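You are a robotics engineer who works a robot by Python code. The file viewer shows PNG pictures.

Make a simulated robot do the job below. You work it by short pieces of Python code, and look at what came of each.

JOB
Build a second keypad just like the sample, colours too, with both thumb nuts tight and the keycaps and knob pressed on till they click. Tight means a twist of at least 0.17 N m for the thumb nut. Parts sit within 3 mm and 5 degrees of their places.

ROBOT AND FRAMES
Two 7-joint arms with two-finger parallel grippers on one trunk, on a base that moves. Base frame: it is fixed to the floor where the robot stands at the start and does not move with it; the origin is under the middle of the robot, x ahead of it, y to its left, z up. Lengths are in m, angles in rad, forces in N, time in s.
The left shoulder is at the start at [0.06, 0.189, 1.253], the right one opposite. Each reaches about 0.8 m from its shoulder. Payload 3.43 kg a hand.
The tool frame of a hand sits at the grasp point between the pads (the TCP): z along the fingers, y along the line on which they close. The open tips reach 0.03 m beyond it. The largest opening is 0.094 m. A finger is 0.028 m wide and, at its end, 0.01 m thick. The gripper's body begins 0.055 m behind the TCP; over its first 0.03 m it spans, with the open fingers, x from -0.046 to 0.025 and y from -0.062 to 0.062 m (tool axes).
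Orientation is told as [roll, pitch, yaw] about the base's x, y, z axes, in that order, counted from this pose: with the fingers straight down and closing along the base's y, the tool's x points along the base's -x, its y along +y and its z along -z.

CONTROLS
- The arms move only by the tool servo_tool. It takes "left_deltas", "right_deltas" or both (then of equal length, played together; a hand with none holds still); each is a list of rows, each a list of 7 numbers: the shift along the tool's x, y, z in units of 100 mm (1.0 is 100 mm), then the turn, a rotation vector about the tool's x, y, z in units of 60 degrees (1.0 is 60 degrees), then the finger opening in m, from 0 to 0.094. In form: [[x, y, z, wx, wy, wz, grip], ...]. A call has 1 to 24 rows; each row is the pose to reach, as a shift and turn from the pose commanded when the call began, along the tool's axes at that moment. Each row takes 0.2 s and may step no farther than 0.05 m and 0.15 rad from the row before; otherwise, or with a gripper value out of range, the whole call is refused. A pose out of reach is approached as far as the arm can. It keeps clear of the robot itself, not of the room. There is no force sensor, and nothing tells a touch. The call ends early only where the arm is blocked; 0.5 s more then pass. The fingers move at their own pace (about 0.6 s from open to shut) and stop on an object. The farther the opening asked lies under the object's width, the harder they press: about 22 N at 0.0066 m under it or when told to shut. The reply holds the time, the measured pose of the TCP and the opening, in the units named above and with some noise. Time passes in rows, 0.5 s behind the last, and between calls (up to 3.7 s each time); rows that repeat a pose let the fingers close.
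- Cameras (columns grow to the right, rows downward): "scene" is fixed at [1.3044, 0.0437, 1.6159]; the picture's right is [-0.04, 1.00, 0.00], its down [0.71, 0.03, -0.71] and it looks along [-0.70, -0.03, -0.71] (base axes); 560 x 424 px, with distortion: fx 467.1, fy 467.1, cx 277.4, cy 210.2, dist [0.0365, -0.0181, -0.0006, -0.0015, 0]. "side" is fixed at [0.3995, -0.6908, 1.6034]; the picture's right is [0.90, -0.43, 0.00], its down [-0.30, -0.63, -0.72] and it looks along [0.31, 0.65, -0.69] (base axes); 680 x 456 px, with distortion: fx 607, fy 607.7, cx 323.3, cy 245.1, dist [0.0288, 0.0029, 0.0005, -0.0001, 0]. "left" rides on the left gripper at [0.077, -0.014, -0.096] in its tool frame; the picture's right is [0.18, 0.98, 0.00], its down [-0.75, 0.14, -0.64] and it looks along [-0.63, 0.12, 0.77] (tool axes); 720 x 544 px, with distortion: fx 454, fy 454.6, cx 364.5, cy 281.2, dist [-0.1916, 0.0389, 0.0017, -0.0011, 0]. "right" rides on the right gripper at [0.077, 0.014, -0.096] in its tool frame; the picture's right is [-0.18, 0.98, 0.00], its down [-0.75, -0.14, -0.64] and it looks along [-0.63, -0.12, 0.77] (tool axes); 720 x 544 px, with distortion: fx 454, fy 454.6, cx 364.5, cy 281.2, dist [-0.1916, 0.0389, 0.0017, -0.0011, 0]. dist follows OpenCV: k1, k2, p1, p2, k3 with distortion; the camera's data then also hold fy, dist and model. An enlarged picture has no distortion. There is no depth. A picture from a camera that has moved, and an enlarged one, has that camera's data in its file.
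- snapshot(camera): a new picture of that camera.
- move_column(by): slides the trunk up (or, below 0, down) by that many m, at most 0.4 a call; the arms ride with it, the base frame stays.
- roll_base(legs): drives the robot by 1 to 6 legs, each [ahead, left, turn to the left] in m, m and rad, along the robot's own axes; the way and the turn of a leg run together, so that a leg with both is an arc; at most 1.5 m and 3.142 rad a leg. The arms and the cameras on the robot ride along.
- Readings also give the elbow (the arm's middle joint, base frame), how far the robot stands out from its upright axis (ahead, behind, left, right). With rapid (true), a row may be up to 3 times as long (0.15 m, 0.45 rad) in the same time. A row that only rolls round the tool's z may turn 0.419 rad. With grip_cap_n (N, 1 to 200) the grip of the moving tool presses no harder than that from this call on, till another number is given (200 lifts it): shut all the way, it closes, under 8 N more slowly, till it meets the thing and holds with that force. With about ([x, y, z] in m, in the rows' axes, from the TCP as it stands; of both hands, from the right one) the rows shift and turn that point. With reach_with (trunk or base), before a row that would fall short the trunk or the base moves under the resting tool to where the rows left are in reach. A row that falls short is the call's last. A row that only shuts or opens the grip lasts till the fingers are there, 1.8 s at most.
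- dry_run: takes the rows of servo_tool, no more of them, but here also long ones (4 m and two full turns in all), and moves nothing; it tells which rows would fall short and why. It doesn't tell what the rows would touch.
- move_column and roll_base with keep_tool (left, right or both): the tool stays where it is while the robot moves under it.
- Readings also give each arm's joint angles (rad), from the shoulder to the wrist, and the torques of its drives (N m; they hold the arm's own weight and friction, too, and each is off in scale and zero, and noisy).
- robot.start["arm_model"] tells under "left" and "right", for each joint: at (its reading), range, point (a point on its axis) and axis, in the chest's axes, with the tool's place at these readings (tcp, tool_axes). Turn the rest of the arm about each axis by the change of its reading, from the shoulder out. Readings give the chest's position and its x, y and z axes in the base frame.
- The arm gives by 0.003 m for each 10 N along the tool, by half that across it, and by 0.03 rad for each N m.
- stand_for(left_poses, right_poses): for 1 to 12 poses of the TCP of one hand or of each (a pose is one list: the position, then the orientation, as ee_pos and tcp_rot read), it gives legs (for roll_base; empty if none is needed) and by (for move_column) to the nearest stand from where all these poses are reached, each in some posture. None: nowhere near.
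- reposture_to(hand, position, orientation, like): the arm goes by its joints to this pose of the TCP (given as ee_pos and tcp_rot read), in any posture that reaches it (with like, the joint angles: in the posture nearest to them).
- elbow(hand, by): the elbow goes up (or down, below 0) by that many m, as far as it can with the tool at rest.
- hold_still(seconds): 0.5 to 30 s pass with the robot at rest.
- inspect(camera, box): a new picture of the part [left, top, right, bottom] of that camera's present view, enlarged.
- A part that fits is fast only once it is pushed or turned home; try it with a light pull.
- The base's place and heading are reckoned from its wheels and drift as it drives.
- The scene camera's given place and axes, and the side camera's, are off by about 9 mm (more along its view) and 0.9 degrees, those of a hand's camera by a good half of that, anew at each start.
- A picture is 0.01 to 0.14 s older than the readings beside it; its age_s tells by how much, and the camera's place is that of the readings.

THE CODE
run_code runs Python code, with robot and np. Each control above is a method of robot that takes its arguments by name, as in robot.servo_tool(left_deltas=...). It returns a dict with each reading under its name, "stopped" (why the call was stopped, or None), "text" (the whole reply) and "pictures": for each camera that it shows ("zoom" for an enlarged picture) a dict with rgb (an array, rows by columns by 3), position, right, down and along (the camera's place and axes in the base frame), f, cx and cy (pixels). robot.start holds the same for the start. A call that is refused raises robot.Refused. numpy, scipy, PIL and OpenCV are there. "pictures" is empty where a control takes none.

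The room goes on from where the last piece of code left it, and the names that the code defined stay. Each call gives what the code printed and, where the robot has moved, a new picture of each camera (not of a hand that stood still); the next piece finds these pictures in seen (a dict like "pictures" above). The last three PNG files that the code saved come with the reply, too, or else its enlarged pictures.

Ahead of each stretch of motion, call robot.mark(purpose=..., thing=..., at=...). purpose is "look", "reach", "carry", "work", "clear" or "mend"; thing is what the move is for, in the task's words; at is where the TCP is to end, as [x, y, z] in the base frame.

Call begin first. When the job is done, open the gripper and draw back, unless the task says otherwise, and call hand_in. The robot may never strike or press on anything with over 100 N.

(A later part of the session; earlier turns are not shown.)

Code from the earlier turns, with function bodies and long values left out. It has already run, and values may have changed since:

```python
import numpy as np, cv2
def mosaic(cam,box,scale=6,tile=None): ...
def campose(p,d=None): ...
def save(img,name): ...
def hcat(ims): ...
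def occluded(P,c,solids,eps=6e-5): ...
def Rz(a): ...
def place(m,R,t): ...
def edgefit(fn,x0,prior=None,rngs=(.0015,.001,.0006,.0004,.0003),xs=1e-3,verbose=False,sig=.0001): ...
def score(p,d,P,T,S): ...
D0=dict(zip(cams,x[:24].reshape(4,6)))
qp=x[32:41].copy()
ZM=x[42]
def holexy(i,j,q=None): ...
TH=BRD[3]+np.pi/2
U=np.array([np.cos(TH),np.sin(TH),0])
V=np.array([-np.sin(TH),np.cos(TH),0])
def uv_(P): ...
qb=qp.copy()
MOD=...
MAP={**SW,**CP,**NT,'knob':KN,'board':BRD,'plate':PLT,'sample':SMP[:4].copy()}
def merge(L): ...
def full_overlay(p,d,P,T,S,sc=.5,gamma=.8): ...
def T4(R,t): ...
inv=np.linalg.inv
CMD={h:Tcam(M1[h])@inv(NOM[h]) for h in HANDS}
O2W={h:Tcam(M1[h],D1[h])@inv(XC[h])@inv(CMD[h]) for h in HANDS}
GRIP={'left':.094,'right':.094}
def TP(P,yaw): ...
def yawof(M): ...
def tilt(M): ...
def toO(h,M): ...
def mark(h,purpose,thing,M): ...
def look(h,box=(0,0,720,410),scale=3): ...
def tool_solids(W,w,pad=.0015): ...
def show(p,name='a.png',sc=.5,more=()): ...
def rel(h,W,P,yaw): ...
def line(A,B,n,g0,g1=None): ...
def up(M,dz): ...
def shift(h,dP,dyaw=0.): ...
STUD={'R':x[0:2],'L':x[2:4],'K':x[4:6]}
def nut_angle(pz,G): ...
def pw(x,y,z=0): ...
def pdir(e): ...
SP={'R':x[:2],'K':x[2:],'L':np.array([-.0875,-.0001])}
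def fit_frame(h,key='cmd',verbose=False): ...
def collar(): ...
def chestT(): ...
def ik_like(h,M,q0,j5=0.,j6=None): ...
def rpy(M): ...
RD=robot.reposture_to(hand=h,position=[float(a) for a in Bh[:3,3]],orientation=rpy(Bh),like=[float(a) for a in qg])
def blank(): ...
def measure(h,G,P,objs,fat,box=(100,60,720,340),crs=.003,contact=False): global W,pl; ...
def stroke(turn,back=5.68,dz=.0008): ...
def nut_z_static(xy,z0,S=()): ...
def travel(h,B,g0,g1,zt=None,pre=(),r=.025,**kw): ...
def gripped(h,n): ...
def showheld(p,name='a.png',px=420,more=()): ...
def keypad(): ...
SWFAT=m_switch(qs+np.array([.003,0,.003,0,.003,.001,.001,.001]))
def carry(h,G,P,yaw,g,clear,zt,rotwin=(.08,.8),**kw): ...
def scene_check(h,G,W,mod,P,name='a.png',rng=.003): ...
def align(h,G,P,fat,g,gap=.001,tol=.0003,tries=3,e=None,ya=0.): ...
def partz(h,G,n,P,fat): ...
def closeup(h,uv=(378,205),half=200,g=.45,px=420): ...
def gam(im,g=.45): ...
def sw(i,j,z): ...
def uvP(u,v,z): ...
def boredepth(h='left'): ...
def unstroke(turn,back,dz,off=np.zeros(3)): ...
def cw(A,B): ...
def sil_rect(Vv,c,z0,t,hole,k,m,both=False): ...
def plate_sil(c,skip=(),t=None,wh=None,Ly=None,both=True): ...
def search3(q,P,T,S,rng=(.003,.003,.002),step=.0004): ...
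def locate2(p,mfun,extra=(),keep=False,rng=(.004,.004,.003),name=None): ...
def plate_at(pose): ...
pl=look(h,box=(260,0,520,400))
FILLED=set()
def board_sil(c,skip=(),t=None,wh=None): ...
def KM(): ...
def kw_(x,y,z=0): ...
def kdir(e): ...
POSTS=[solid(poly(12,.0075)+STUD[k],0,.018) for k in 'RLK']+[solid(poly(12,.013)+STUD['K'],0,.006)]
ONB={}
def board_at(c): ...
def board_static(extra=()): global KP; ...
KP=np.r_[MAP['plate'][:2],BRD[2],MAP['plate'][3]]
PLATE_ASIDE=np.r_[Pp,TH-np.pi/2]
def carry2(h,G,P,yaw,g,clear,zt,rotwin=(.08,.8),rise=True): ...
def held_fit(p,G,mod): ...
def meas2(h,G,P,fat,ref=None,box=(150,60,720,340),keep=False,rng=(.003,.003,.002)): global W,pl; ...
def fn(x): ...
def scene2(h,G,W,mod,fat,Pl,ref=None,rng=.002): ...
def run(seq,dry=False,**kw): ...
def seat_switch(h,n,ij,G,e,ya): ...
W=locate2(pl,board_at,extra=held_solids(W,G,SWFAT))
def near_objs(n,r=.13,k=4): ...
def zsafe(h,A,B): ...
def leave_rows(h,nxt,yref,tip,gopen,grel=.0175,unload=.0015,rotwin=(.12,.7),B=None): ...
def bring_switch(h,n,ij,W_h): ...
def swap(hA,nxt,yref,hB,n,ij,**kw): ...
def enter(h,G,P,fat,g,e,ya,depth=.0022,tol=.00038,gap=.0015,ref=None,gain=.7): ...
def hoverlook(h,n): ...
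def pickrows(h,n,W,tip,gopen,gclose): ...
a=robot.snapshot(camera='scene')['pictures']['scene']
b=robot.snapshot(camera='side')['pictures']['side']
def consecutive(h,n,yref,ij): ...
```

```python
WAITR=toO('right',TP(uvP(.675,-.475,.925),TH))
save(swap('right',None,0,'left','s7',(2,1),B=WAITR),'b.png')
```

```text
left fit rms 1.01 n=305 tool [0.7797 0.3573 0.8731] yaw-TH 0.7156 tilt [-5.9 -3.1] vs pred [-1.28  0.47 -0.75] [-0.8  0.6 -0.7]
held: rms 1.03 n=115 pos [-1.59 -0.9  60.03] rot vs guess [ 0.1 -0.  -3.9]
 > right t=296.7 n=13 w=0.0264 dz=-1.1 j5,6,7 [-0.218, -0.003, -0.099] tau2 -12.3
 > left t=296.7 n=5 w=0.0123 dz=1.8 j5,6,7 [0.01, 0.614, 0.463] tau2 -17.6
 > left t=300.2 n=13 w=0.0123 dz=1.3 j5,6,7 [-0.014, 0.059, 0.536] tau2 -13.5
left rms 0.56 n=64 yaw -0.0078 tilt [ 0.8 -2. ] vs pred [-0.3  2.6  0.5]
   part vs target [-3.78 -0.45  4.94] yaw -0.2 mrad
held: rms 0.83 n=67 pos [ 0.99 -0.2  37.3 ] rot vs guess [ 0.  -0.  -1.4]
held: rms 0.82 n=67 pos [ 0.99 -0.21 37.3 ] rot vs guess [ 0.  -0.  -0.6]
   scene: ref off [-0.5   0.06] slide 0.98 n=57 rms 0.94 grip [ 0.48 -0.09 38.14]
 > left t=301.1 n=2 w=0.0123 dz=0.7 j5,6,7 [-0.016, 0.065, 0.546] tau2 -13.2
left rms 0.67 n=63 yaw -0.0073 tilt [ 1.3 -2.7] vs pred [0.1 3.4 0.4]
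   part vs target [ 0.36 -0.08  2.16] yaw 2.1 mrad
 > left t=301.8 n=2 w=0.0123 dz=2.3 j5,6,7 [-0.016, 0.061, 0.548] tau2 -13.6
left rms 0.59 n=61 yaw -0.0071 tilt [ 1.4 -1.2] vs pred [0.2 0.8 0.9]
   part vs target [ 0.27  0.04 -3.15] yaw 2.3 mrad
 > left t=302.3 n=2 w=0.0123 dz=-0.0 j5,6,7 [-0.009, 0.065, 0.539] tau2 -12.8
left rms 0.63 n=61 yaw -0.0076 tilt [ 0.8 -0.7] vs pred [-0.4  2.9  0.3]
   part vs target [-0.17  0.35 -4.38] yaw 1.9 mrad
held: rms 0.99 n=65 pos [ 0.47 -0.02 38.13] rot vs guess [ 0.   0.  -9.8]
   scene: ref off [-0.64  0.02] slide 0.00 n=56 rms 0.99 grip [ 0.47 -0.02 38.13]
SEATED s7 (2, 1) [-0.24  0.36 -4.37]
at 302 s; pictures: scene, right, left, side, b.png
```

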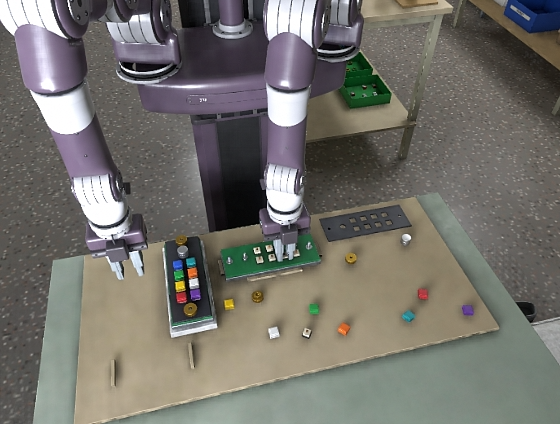

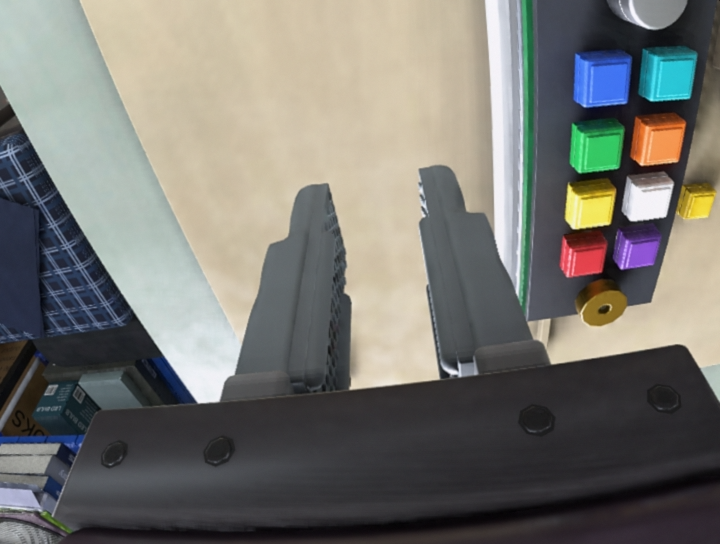

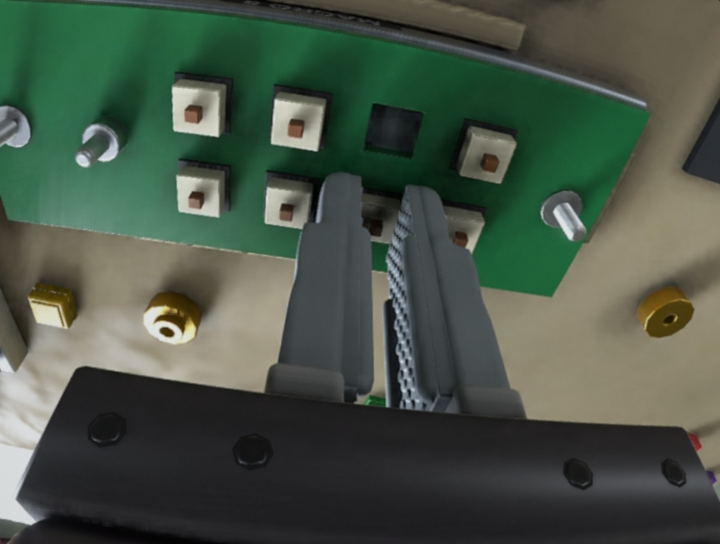

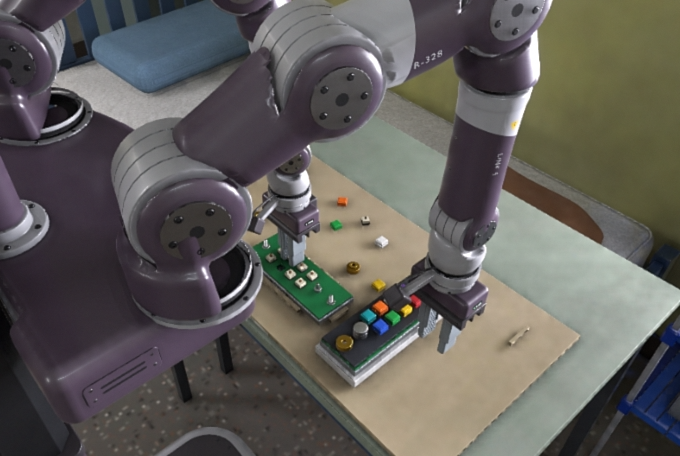

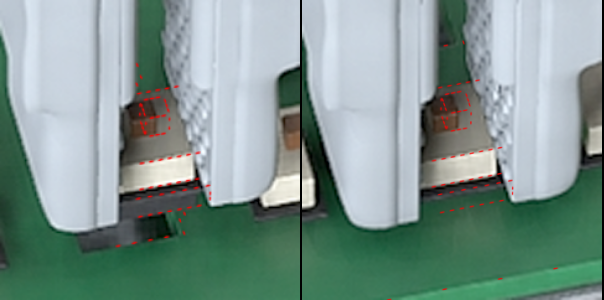

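```python
save(consecutive('left','s5',-.3,(2,0)),'b.png')
```

```text
> left t=304.8 n=11 w=0.0265 dz=1.8 j5,6,7 [0.009, 0.618, -0.271] tau2 -17.9
left fit rms 1.11 n=375 tool [0.852  0.0783 0.8748] yaw-TH -0.6056 tilt [-4.   3.6] vs pred [-0.17 -0.37  0.58] [ 1.4  0.5 -1. ]
held: rms 0.90 n=114 pos [-1.95 -0.87 61.69] rot vs guess [-0.   0.1  7.7]
 > left t=306.1 n=5 w=0.0123 dz=1.7 j5,6,7 [0.005, 0.602, -0.264] tau2 -17.8
 > left t=308.4 n=9 w=0.0123 dz=0.4 j5,6,7 [0.047, 0.01, 0.513] tau2 -11.7
left rms 0.78 n=37 yaw -0.0140 tilt [-0.8 -6.6] vs pred [ 1.7  3.9 -1.2]
   part vs target [-5.33  3.24  4.42] yaw -6.5 mrad
held: rms 0.97 n=67 pos [-0.33  0.15 37.3 ] rot vs guess [-0.   0.  -5.6]
held: rms 0.98 n=67 pos [-0.33  0.14 37.29] rot vs guess [-0.   0.  -2.7]
   scene: ref off [-1.15 -0.03] slide 0.73 n=43 rms 1.38 grip [-0.71  0.23 37.91]
 > left t=309.0 n=2 w=0.0123 dz=1.5 j5,6,7 [0.061, 0.01, 0.522] tau2 -12.8
left rms 0.69 n=38 yaw -0.0158 tilt [-1.  -6.2] vs pred [1.  3.  0.9]
   part vs target [ 2.13 -0.18  2.  ] yaw 0.1 mrad
 > left t=309.9 n=2 w=0.0123 dz=1.8 j5,6,7 [0.065, 0.009, 0.515] tau2 -11.8
left rms 0.59 n=38 yaw -0.0134 tilt [-2.6 -4.8] vs pred [2.8 2.9 1.3]
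   part vs target [-0.37 -0.34  1.73] yaw 2.4 mrad
 > left t=310.7 n=2 w=0.0123 dz=-0.5 j5,6,7 [0.07, 0.016, 0.503] tau2 -11.4
left rms 0.73 n=40 yaw -0.0154 tilt [-0.5 -2.3] vs pred [0.8 2.1 1.6]
   part vs target [-0.35 -0.46 -0.34] yaw 0.4 mrad
   on the rim
 > left t=311.4 n=2 w=0.0123 dz=1.4 j5,6,7 [0.07, 0.014, 0.508] tau2 -11.6
left rms 0.87 n=37 yaw -0.0168 tilt [-1.5 -7.1] vs pred [ 2.8  2.8 -0.2]
   part vs target [0.12 0.44 1.26] yaw -1.0 mrad
 > left t=311.6 n=1 w=0.0123 dz=1.5 j5,6,7 [0.07, 0.014, 0.508] tau2 -12.1
left rms 0.83 n=39 yaw -0.0163 tilt [-1.6 -6.6] vs pred [2.5 2.  0.9]
   part vs target [0.84 0.18 2.23] yaw -0.5 mrad
 > left t=312.1 n=1 w=0.0123 dz=1.9 j5,6,7 [0.07, 0.01, 0.508] tau2 -12.3
left rms 0.79 n=39 yaw -0.0148 tilt [-1.2 -5.8] vs pred [ 1.5  1.9 -0.2]
   part vs target [ 0.2  -0.67  2.38] yaw 1.0 mrad
 > left t=312.6 n=1 w=0.0123 dz=0.3 j5,6,7 [0.07, 0.014, 0.506] tau2 -12.0
left rms 0.42 n=39 yaw -0.0138 tilt [-2.9 -5.5] vs pred [0.7 2.9 1.2]
   part vs target [-0.09  0.15  2.62] yaw 2.0 mrad
 > left t=313.2 n=2 w=0.0123 dz=0.3 j5,6,7 [0.072, 0.012, 0.506] tau2 -9.9
left rms 1.06 n=40 yaw -0.0190 tilt [-1.5 -5.8] vs pred [1.9 2.3 0.9]
   part vs target [ 0.5   0.41 -0.28] yaw -3.2 mrad
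   on the rim
 > left t=313.9 n=2 w=0.0123 dz=1.9 j5,6,7 [0.073, 0.01, 0.504] tau2 -11.8
left rms 0.37 n=38 yaw -0.0126 tilt [-1.2 -5.9] vs pred [2.3 1.9 0.3]
   part vs target [-0.45 -0.5   0.41] yaw 3.2 mrad
 > left t=314.4 n=1 w=0.0123 dz=0.1 j5,6,7 [0.073, 0.014, 0.504] tau2 -12.0
left rms 0.72 n=37 yaw -0.0159 tilt [-1.8 -7.1] vs pred [1.5 1.5 1.9]
   part vs target [ 1.57 -0.49  2.77] yaw -0.0 mrad
 > left t=315.1 n=2 w=0.0123 dz=0.7 j5,6,7 [0.072, 0.01, 0.499] tau2 -11.9
left rms 0.52 n=45 yaw -0.0138 tilt [-3.  -5.6] vs pred [-1.4  4.3  0.6]
   part vs target [-2.45 -1.39 -1.33] yaw 2.0 mrad
 > left t=315.8 n=2 w=0.0123 dz=0.3 j5,6,7 [0.068, 0.019, 0.51] tau2 -11.9
left rms 0.66 n=47 yaw -0.0146 tilt [-2. -6.] vs pred [ 0.   2.8 -0.1]
   part vs target [0.75 0.02 1.91] yaw 1.2 mrad
 > left t=316.1 n=1 w=0.0123 dz=0.5 j5,6,7 [0.07, 0.021, 0.508] tau2 -12.6
left rms 0.58 n=38 yaw -0.0133 tilt [-2.6 -5.5] vs pred [1.8 2.9 0.3]
   part vs target [0.96 1.75 2.18] yaw 2.5 mrad
 > left t=316.7 n=2 w=0.0123 dz=0.1 j5,6,7 [0.068, 0.012, 0.504] tau2 -10.9
left rms 0.62 n=37 yaw -0.0136 tilt [-2.2 -4.7] vs pred [1.4 3.  0.3]
   part vs target [-0.7   1.11 -0.48] yaw 2.2 mrad
   on the rim
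 > left t=317.5 n=2 w=0.0123 dz=0.4 j5,6,7 [0.072, 0.012, 0.506] tau2 -12.2
left rms 0.76 n=38 yaw -0.0152 tilt [-2.8 -6.7] vs pred [ 1.4  2.4 -0.1]
   part vs target [-0.17 -0.05  0.77] yaw 0.6 mrad
 > left t=318.1 n=2 w=0.0123 dz=0.3 j5,6,7 [0.07, 0.01, 0.51] tau2 -11.7
left rms 0.71 n=38 yaw -0.0152 tilt [-2.7 -7.2] vs pred [2.  2.9 1.9]
   part vs target [ 0.36 -0.2  -0.22] yaw 0.7 mrad
   on the rim
 > left t=318.7 n=2 w=0.0123 dz=0.8 j5,6,7 [0.072, 0.012, 0.504] tau2 -11.9
left rms 0.76 n=39 yaw -0.0135 tilt [-2.9 -3.8] vs pred [2.2 3.  1.3]
   part vs target [ 0.22 -0.68  2.52] yaw 2.3 mrad
Traceback (most recent call last):
  File "code103", line 5, in consecutive
    return bring_switch(h,n,ij,WB)
  File "code95", line 20, in bring_switch
    return seat_switch(h,n,ij,G,e,ya)
  File "code94", line 40, in seat_switch
    e,ya=enter(h,G,P,SWFAT,.004,e,ya)
         ~~~~~^^^^^^^^^^^^^^^^^^^^^^^
  File "code96", line 13, in enter
    raise RuntimeError('did not enter')
RuntimeError: did not enter
at 319 s; pictures: scene, left, side, 1436_zoom.png, 1437_zoom.png, 1438_zoom.png
```

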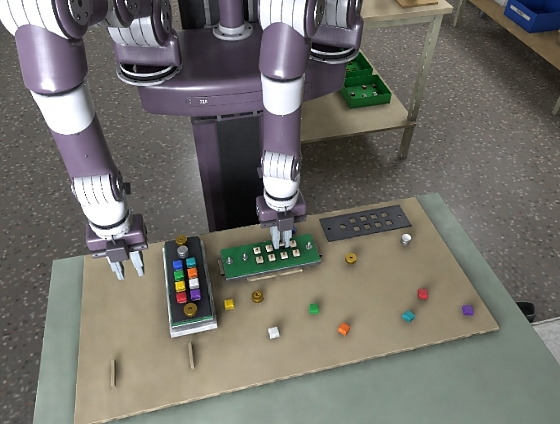

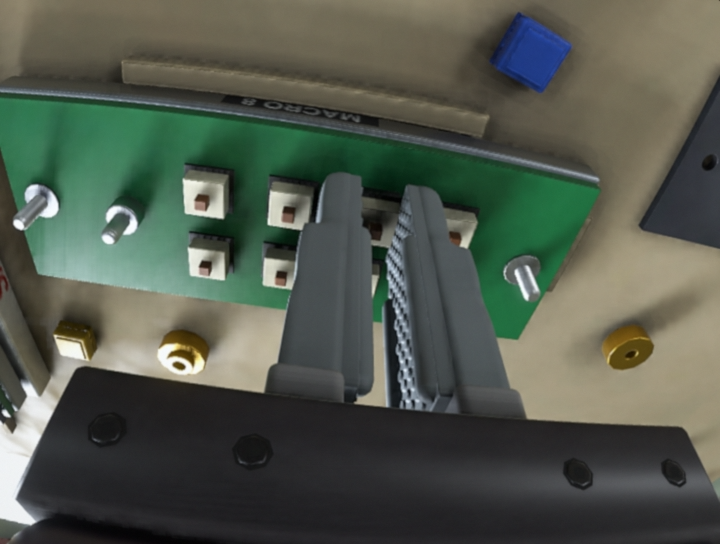

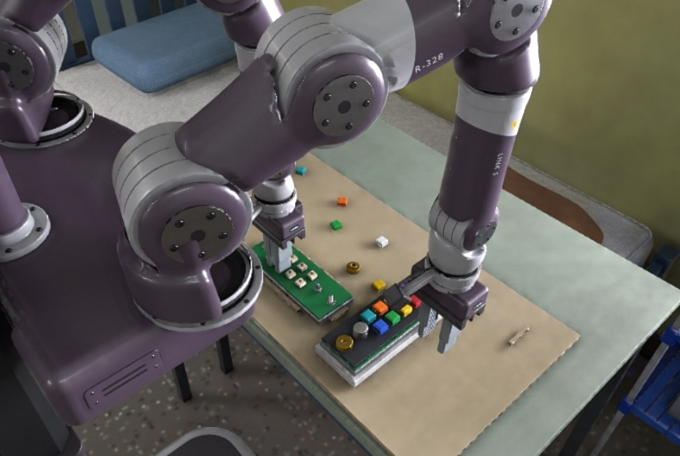

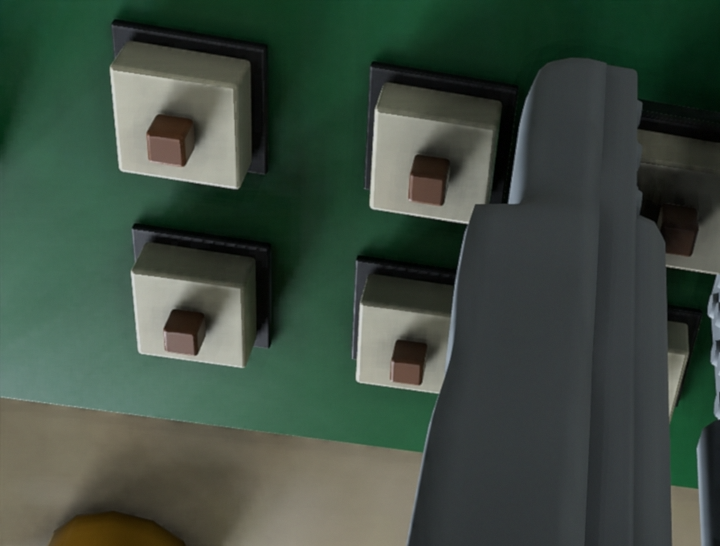

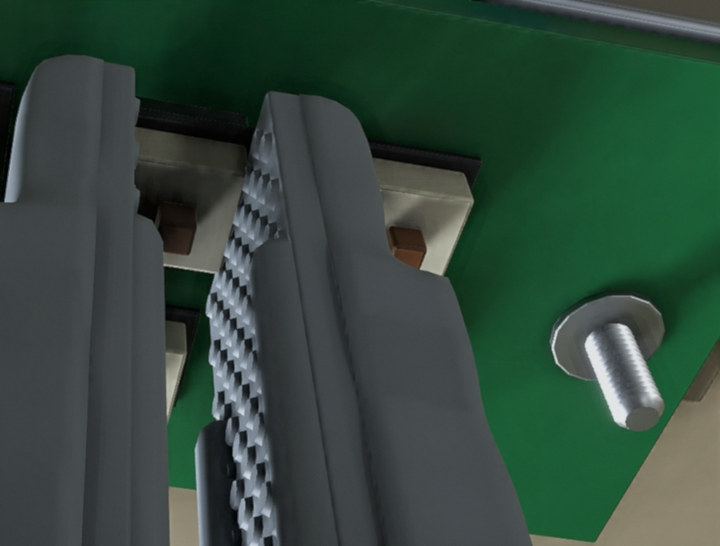

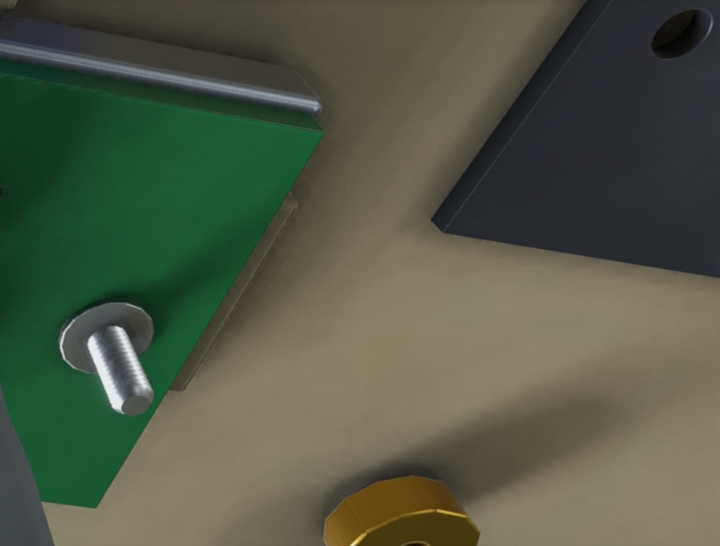

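```python
h='left'; n='s5'
def board_full(c,zs=-.0043):
    M=KM(); m=board_sil((inv(M)@np.r_[c,1])[:3],FILLED); L=[(m[0],m[1],list(POSTS))]+[place(MOD['s1'],np.eye(3),holexy(*ij)+[0,0,zs]) for ij in FILLED]
    P_,T_,S_=merge(L); k=P_[:,2]>-.0001; k[:len(m[0])]=True
    return place((P_[k],T_[k],S_),M[:3,:3],M[:3,3])
G=inv(TP([0,0,.0373],0.)); G[:3,3]=[-.00071,.00023,.03791]
P=kw_(*holexy(2,0))
e,ya=meas2(h,G,P,SWFAT,ref=board_full,box=(0,40,720,360))
G=held_fit(pl,G,MOD[n]); G2,im=scene2(h,G,W,MOD[n],SWFAT,holexy(2,0),ref=board_full)
print(kdir((W@G)[:3,3]-P)*1e3,kdir((W@G2)[:3,3]-P)*1e3)
show(pl,'a.png',sc=.6); save(cv2.resize(im,None,fx=2,fy=2),'b.png')
```

```text
left rms 1.14 n=415 yaw -0.0116 tilt [ 1.2 -4.9] vs pred [ 0.4  3.  -0.1]
   part vs target [-0.45 -2.28  1.2 ] yaw -4.0 mrad
held: rms 1.07 n=67 pos [-0.72  0.29 37.91] rot vs guess [  0.    0.  -10.5]
   scene: ref off [-0.1   0.01] slide -1.63 n=55 rms 1.01 grip [ 0.13  0.09 36.53]
[-0.5111 -2.2714  1.2013] [-0.3135 -3.125   2.579 ]
at 319 s; pictures: a.png, b.png
```

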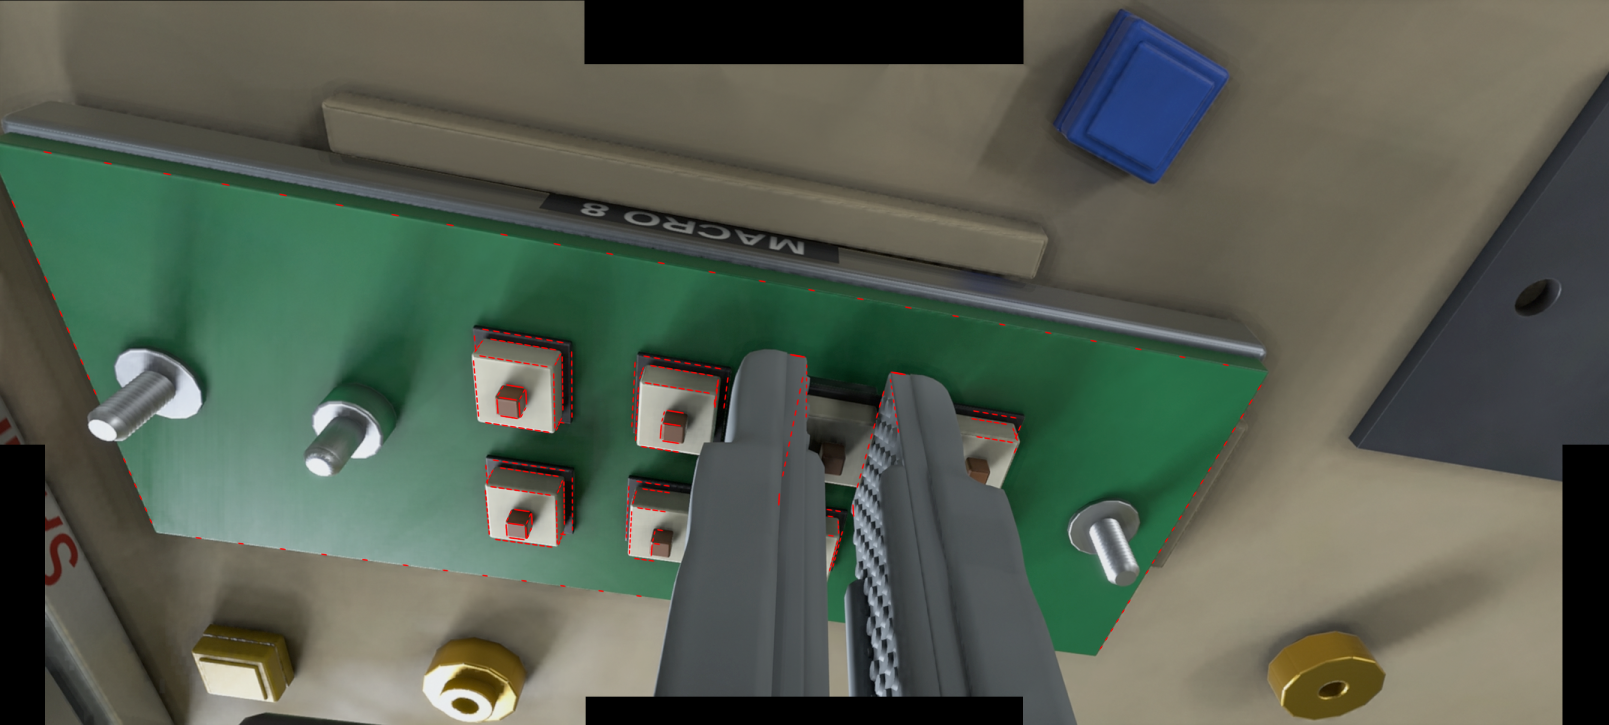

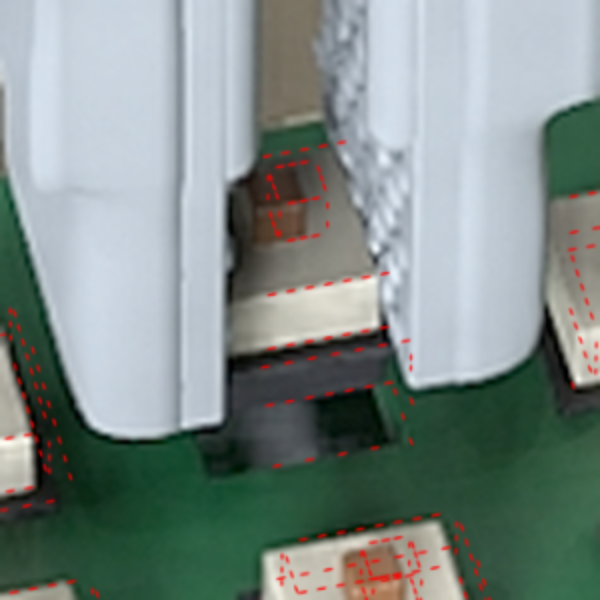

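```python
def board_static2(extra=(),ref=None):
    global KP
    ps={'side':mosaic('side',[240,222,360,325]),'scene':mosaic('scene',[212,218,330,285])}; ref=ref or board_full
    ms={c:ref(campose(p,D0[c])[1]) for c,p in ps.items()}; vis={c:~occluded(m[0],campose(ps[c],D0[c])[1],list(m[2])+list(extra)) for c,m in ms.items()}
    def fn(x):
        R=Rz(x[2]); return [(p,D0[c],(ms[c][0][vis[c]]-KP[:3])@R.T+KP[:3]+np.r_[x[:2],0],ms[c][1][vis[c]]@R.T,[]) for c,p in ps.items()]
    best=max(((sum(score(*f) for f in fn(np.r_[a*U[:2]+b*V[:2],0])),a,b) for a in np.arange(-.003,.0031,.0005) for b in np.arange(-.004,.0041,.0005)))
    x=edgefit(fn,np.r_[best[1]*U[:2]+best[2]*V[:2],0],lambda x:x/.01,rngs=(.0008,.0006,.0004)); ims=[full_overlay(*f,sc=1,gamma=.7) for f in fn(x)]
    KP=KP+np.r_[x[:2],0,x[2]]; print('board moved (u,v,yaw)',np.round(uv_(np.r_[x[:2],0])[:2]*1e3,2),round(x[2]*1e3,1),'rms %.2f'%edgefit.last['rms'],'KP',uv_(KP[:3]),KP[3]-TH); return ims
ims=board_static2(tool_solids(W,.0135)); save(hcat(ims),'a.png')
P=kw_(*holexy(2,0))
e,ya=meas2(h,G,P,SWFAT,ref=board_full,box=(0,40,720,360))
G=held_fit(pl,G2,MOD[n]); G2,im=scene2(h,G,W,MOD[n],SWFAT,holexy(2,0),ref=board_full)
print(kdir((W@G)[:3,3]-P)*1e3,kdir((W@G2)[:3,3]-P)*1e3); save(cv2.resize(im,None,fx=2,fy=2),'b.png')
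```

```text
board moved (u,v,yaw) [ 0.25 -1.45] 4.8 rms 1.12 KP [ 0.6441 -0.1945  0.8315] -1.5735397966211757
left rms 1.13 n=425 yaw -0.0086 tilt [ 1.1 -4.6] vs pred [ 1.1  1.7 -0.1]
   part vs target [-0.53 -2.14  1.19] yaw 4.6 mrad
held: rms 0.85 n=66 pos [ 0.12  0.17 36.52] rot vs guess [-0.   0.   0.1]
   scene: ref off [-0.01 -0.13] slide 0.00 n=57 rms 0.79 grip [ 0.12  0.17 36.52]
[-0.4129 -2.9786  2.5694] [-0.4129 -2.9786  2.5694]
at 319 s; pictures: a.png, b.png
```

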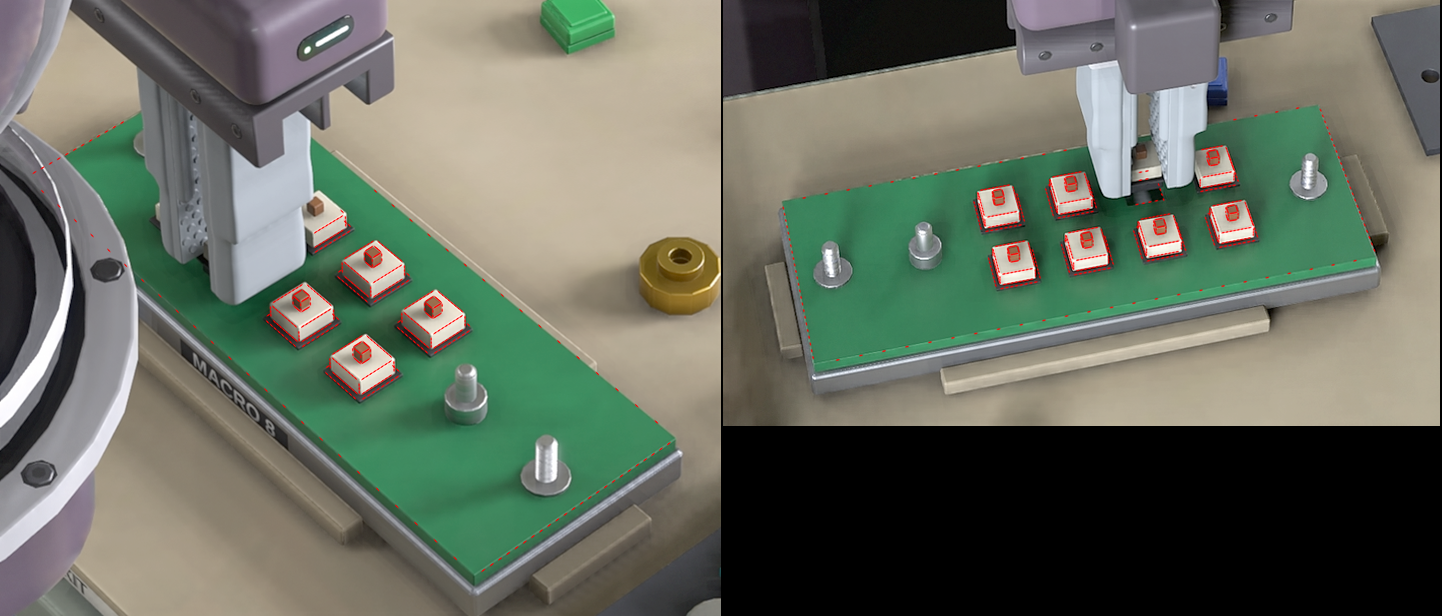

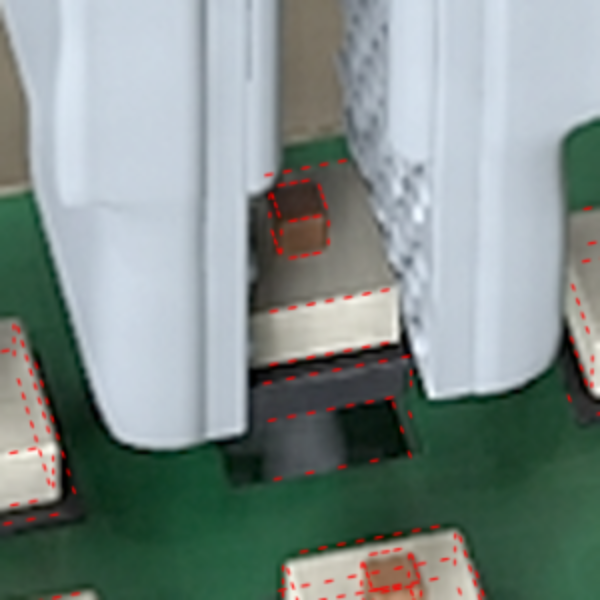

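```python
G=G2; e=(W@G)[:3,3]-P
mark(h,'carry','the last switch into its hole in the board',up(CMD[h],-.007))
B=shift(h,[-e[0],-e[1],.0012-e[2]]); run({h:line(CMD[h],B,2,.004)}); e,ya=meas2(h,G,P,SWFAT,ref=board_full,box=(0,40,720,360))
if np.abs(kdir(e)[:2]).max()<.0009:
    B=shift(h,[-e[0]*.7,-e[1]*.7,-e[2]-.0022]); run({h:line(CMD[h],B,2,.004)}); e,ya=meas2(h,G,P,SWFAT,ref=board_full,box=(0,40,720,360))
G2,im=scene2(h,held_fit(pl,G,MOD[n]),W,MOD[n],SWFAT,holexy(2,0),ref=board_full); save(cv2.resize(im,None,fx=1.5,fy=1.5),'b.png')
```

```text
> left t=319.6 n=2 w=0.0123 dz=1.4 j5,6,7 [0.066, 0.019, 0.508] tau2 -12.8
left rms 1.11 n=423 yaw -0.0087 tilt [ 0.9 -4. ] vs pred [ 1.1  0.4 -0. ]
   part vs target [0.69 0.18 0.85] yaw 4.4 mrad
 > left t=320.3 n=2 w=0.0123 dz=0.5 j5,6,7 [0.065, 0.014, 0.506] tau2 -12.6
left rms 1.15 n=429 yaw -0.0073 tilt [ 1.3 -3.8] vs pred [0.4 1.3 0.2]
   part vs target [-0.44  0.17 -2.2 ] yaw 5.8 mrad
held: rms 1.04 n=67 pos [ 0.03  0.05 36.52] rot vs guess [ -0.    0.  -11.1]
   scene: ref off [-0.01 -0.15] slide -0.24 n=57 rms 1.03 grip [ 0.15  0.02 36.32]
at 320 s; pictures: scene, left, side, b.png
```

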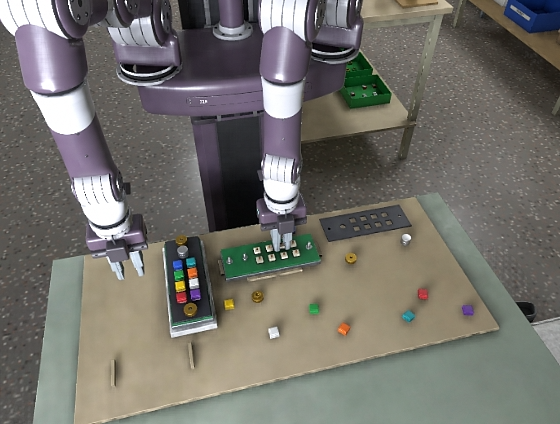

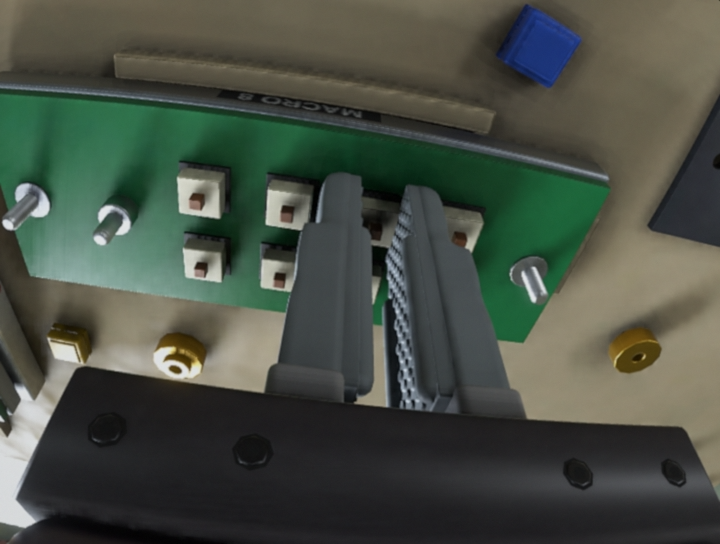

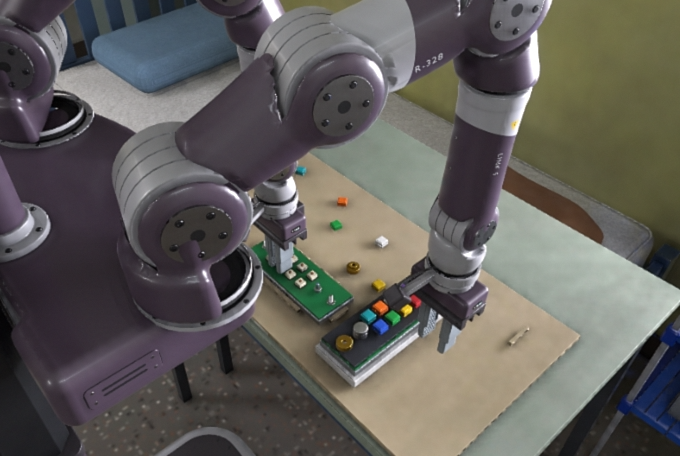

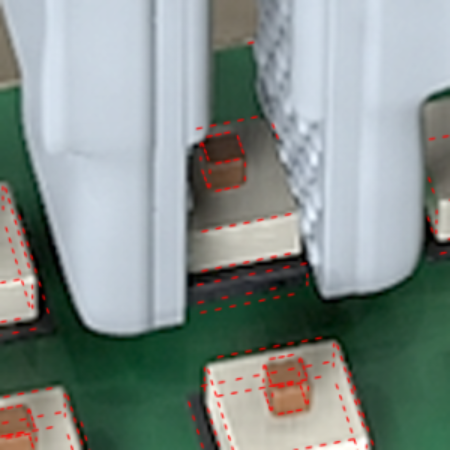

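```python
B=shift(h,[-e[0]*.3,-e[1]*.3,-e[2]-.0043-.0014]); run({h:line(CMD[h],B,2,.004)}); e,ya=meas2(h,G,P,SWFAT,ref=board_full,box=(0,40,720,360))
FILLED.add((2,0)); ONB[(2,0)]=holexy(2,0)+[0,0,-.0049]
print('PLATE_ASIDE',PLATE_ASIDE,uv_(PLATE_ASIDE[:3]),PLATE_ASIDE[3]-TH,qp,qb,STUD,SP)
ps=mosaic('scene',[318,198,418,248]); cpos=campose(ps,D0['scene'])[1]
def plate_all(pose):
    M=T4(Rz(pose[3]),pose[:3]); return lambda c: place(plate_sil((inv(M)@np.r_[c,1])[:3],()),M[:3,:3],M[:3,3])
def fnp(x): m=plate_all(PLATE_ASIDE+np.r_[x[:2],0,x[2]])(cpos); return [(ps,D0['scene'],m[0],m[1],[])]
best=max((score(*fnp([a,b,c])[0]),a,b,c) for a in np.arange(-.004,.0041,.001) for b in np.arange(-.004,.0041,.001) for c in (-.02,0,.02))
x=edgefit(fnp,np.array(best[1:]),lambda x:x/.02,rngs=(.001,.0006,.0004)); print(x*1e3,edgefit.last['rms'])
PA=PLATE_ASIDE+np.r_[x[:2],0,x[2]]; print(uv_(PA[:3]),PA[3]-TH)
save(full_overlay(*fnp(x)[0],sc=1.5,gamma=.6),'a.png')
```

```text
> left t=321.0 n=2 w=0.0123 dz=0.0 j5,6,7 [0.065, 0.01, 0.506] tau2 -11.7
left rms 1.09 n=404 yaw -0.0119 tilt [ 0.2 -6.2] vs pred [ 1.9  1.7 -0.2]
   part vs target [-0.71  0.16 -4.61] yaw 1.3 mrad
PLATE_ASIDE [ 0.5532  0.2099  0.8165 -1.2842] [0.59   0.045  0.8165] -1.5707963267948966 [0.2046 0.0713 0.0268 0.0145 0.026  0.0891 0.0559 0.0063 0.0134] [0.2046 0.0752 0.0268 0.0146 0.026  0.0891 0.0559 0.0063 0.0134] {'R': array([ 0.0894, -0.0001]), 'L': array([-0.0874,  0.    ]), 'K': array([ 0.0557, -0.0002])} {'R': array([ 0.0894, -0.0002]), 'K': array([ 0.0557, -0.0003]), 'L': array([-0.0875, -0.0001])}
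[-0.5116  3.1983  1.9473] 0.6910330528769869
[0.5904 0.0482 0.8165] -1.5688490530656718
at 321 s; pictures: scene, side, a.png
```

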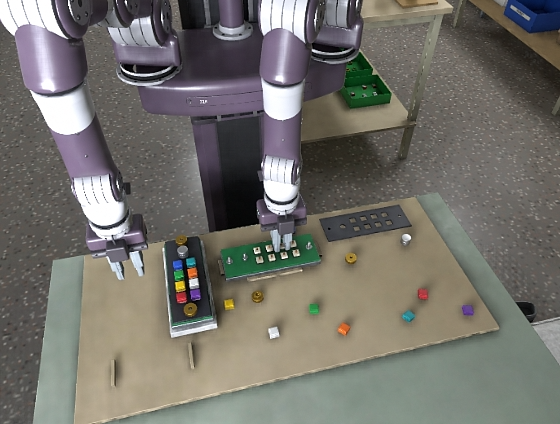

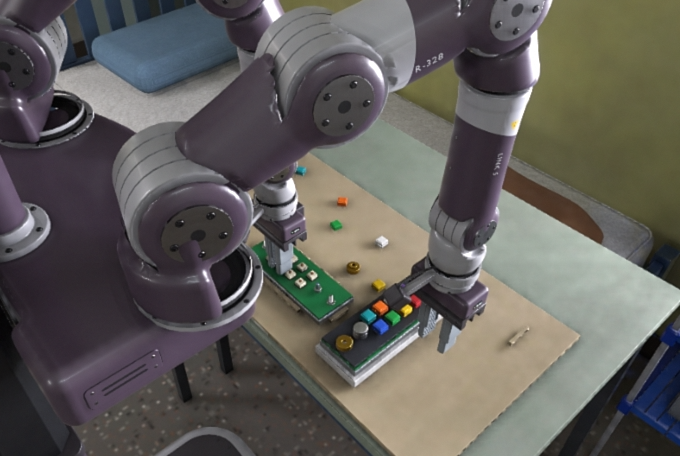

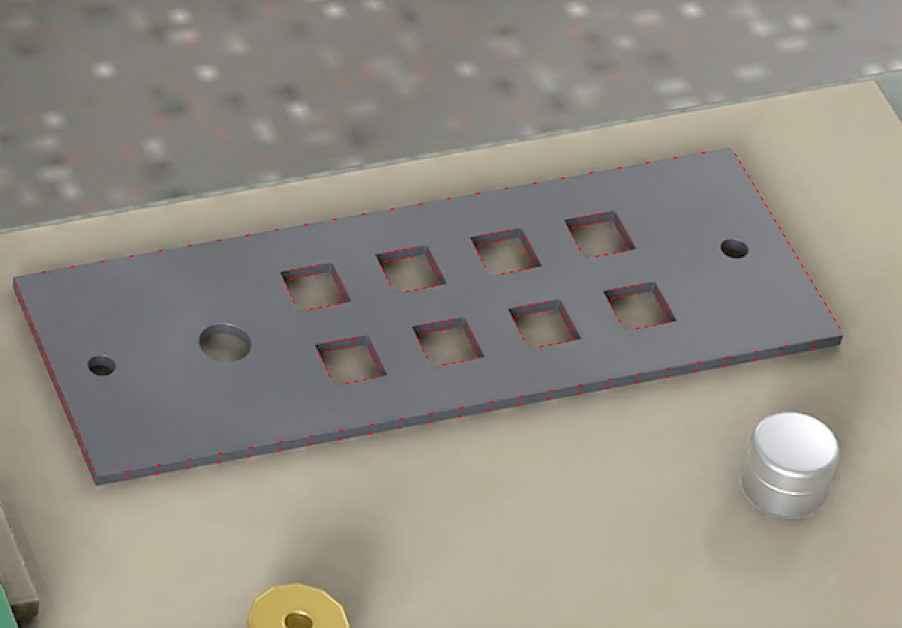

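```python
h='left'
B=toO(h,TP(np.r_[PA[:2],ZM+.03+.016],PA[3]+np.pi))
print(yawof(O2W[h]@B)-TH)
s=leave_rows(h,None,0,0,.085,B=B,rotwin=(.12,.8)); 
# open gradually, only once clear of the switches
k0=next(i for i,(M,g) in enumerate(s) if (O2W[h]@M)[2,3]>.885)
s=[(M,g if i>k0 else .0175) for i,(M,g) in enumerate(s)]
print(len(s),[round(g,3) for M,g in s])
mark(h,'reach','the top plate',up(B,-.016)); run({h:s})
pl=look(h,box=(0,0,720,400)); W=locate2(pl,plate_all(PA),keep=False); print(pdir(W[:3,3]-PA[:3])*1e3,(W[2,3]-.03-ZM)*1e3); show(pl,'a.png')
```

```text
1.5727436005241213
18 [0.018, 0.018, 0.018, 0.018, 0.018, 0.018, 0.085, 0.085, 0.085, 0.085, 0.085, 0.085, 0.085, 0.085, 0.085, 0.085, 0.085, 0.085]
 > left t=324.9 n=18 w=0.0855 dz=3.5 j5,6,7 [-0.009, -0.295, 1.36] tau2 -11.3
left rms 0.79 n=242 yaw 1.5744 tilt [ 1.1 -2.2] vs pred [-1.   0.1 -0.7]
[-0.8176  1.8296 40.4589] 13.893830231103465
at 325 s; pictures: scene, left, side, a.png
```

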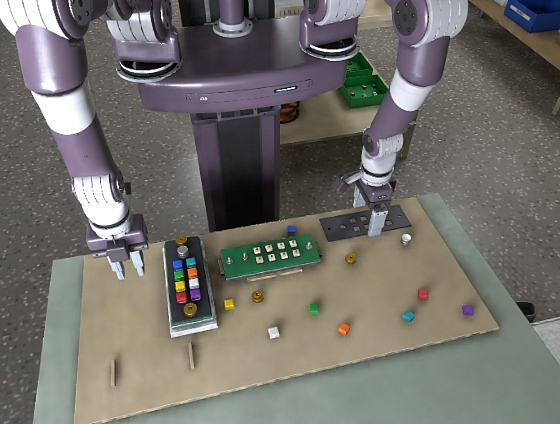

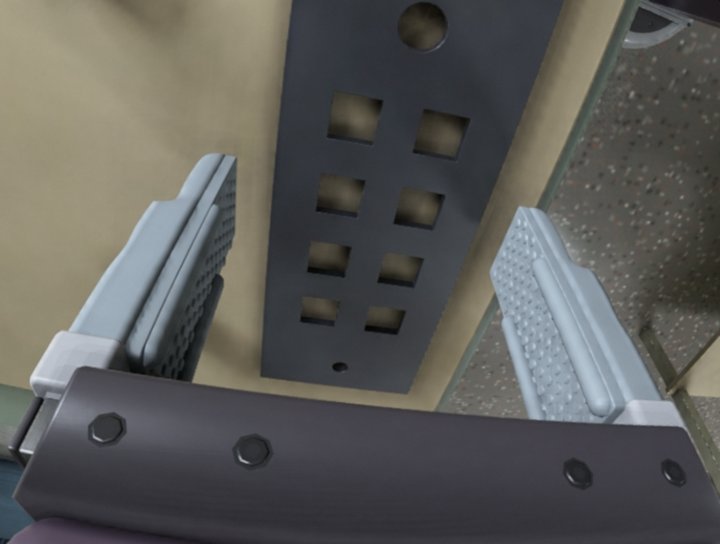

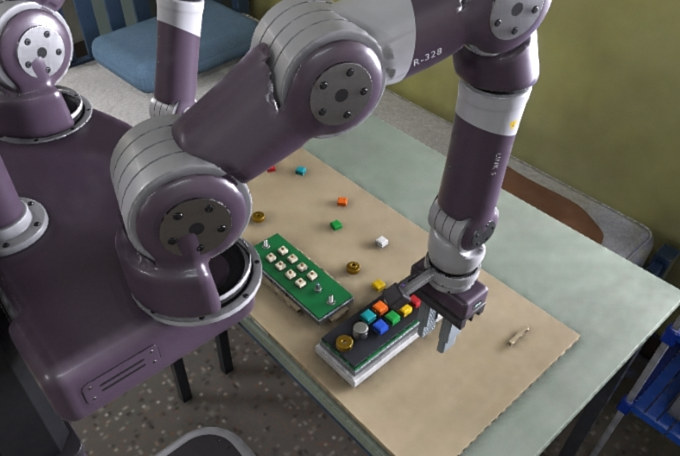

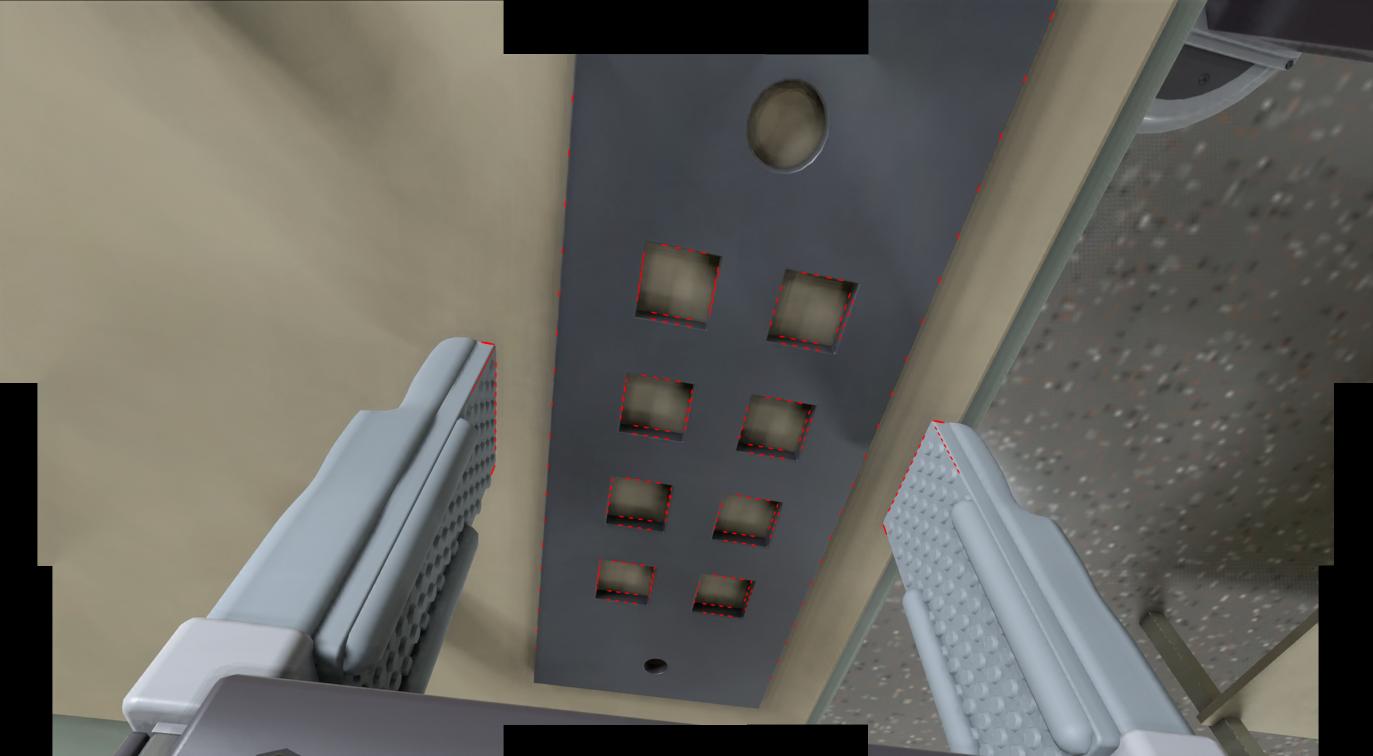

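```python
B=rel(h,W,np.r_[PA[:2],ZM+.03-.0002],PA[3]+np.pi)
run({h:line(CMD[h],B,3,.080)+[(B,.080),(B,.064)]})
pl=look(h,box=(0,0,720,400)); W=locate2(pl,plate_all(PA),keep=False); GPL=inv(W)@T4(Rz(PA[3]),PA[:3]); print(np.round(GPL[:3,3]*1e3,2),np.round(tilt(W)*1e3,1),np.round(GPL[:3,:3],4),(W[2,3]-.03-ZM)*1e3); show(pl,'a.png')
ims=board_static2(); save(hcat(ims),'b.png')
```

```text
> left t=326.6 n=5 w=0.0720 dz=1.2 j5,6,7 [-0.005, -0.309, 1.36] tau2 -11.6
left rms 0.80 n=227 yaw 1.5738 tilt [ 1.2 -0. ] vs pred [-0.1  1.5 -0.1]
[ 0.01 -0.1  26.81] [ 1.2 -0. ] [[ 1.      0.0011 -0.0012]
 [ 0.0011 -1.     -0.0004]
 [-0.0012  0.0004 -1.    ]] 0.24189947418584712
board moved (u,v,yaw) [ 0.03 -0.01] -0.5 rms 1.16 KP [ 0.6441 -0.1945  0.8315] -1.5740770222436202
at 327 s; pictures: scene, left, side, a.png, b.png
```

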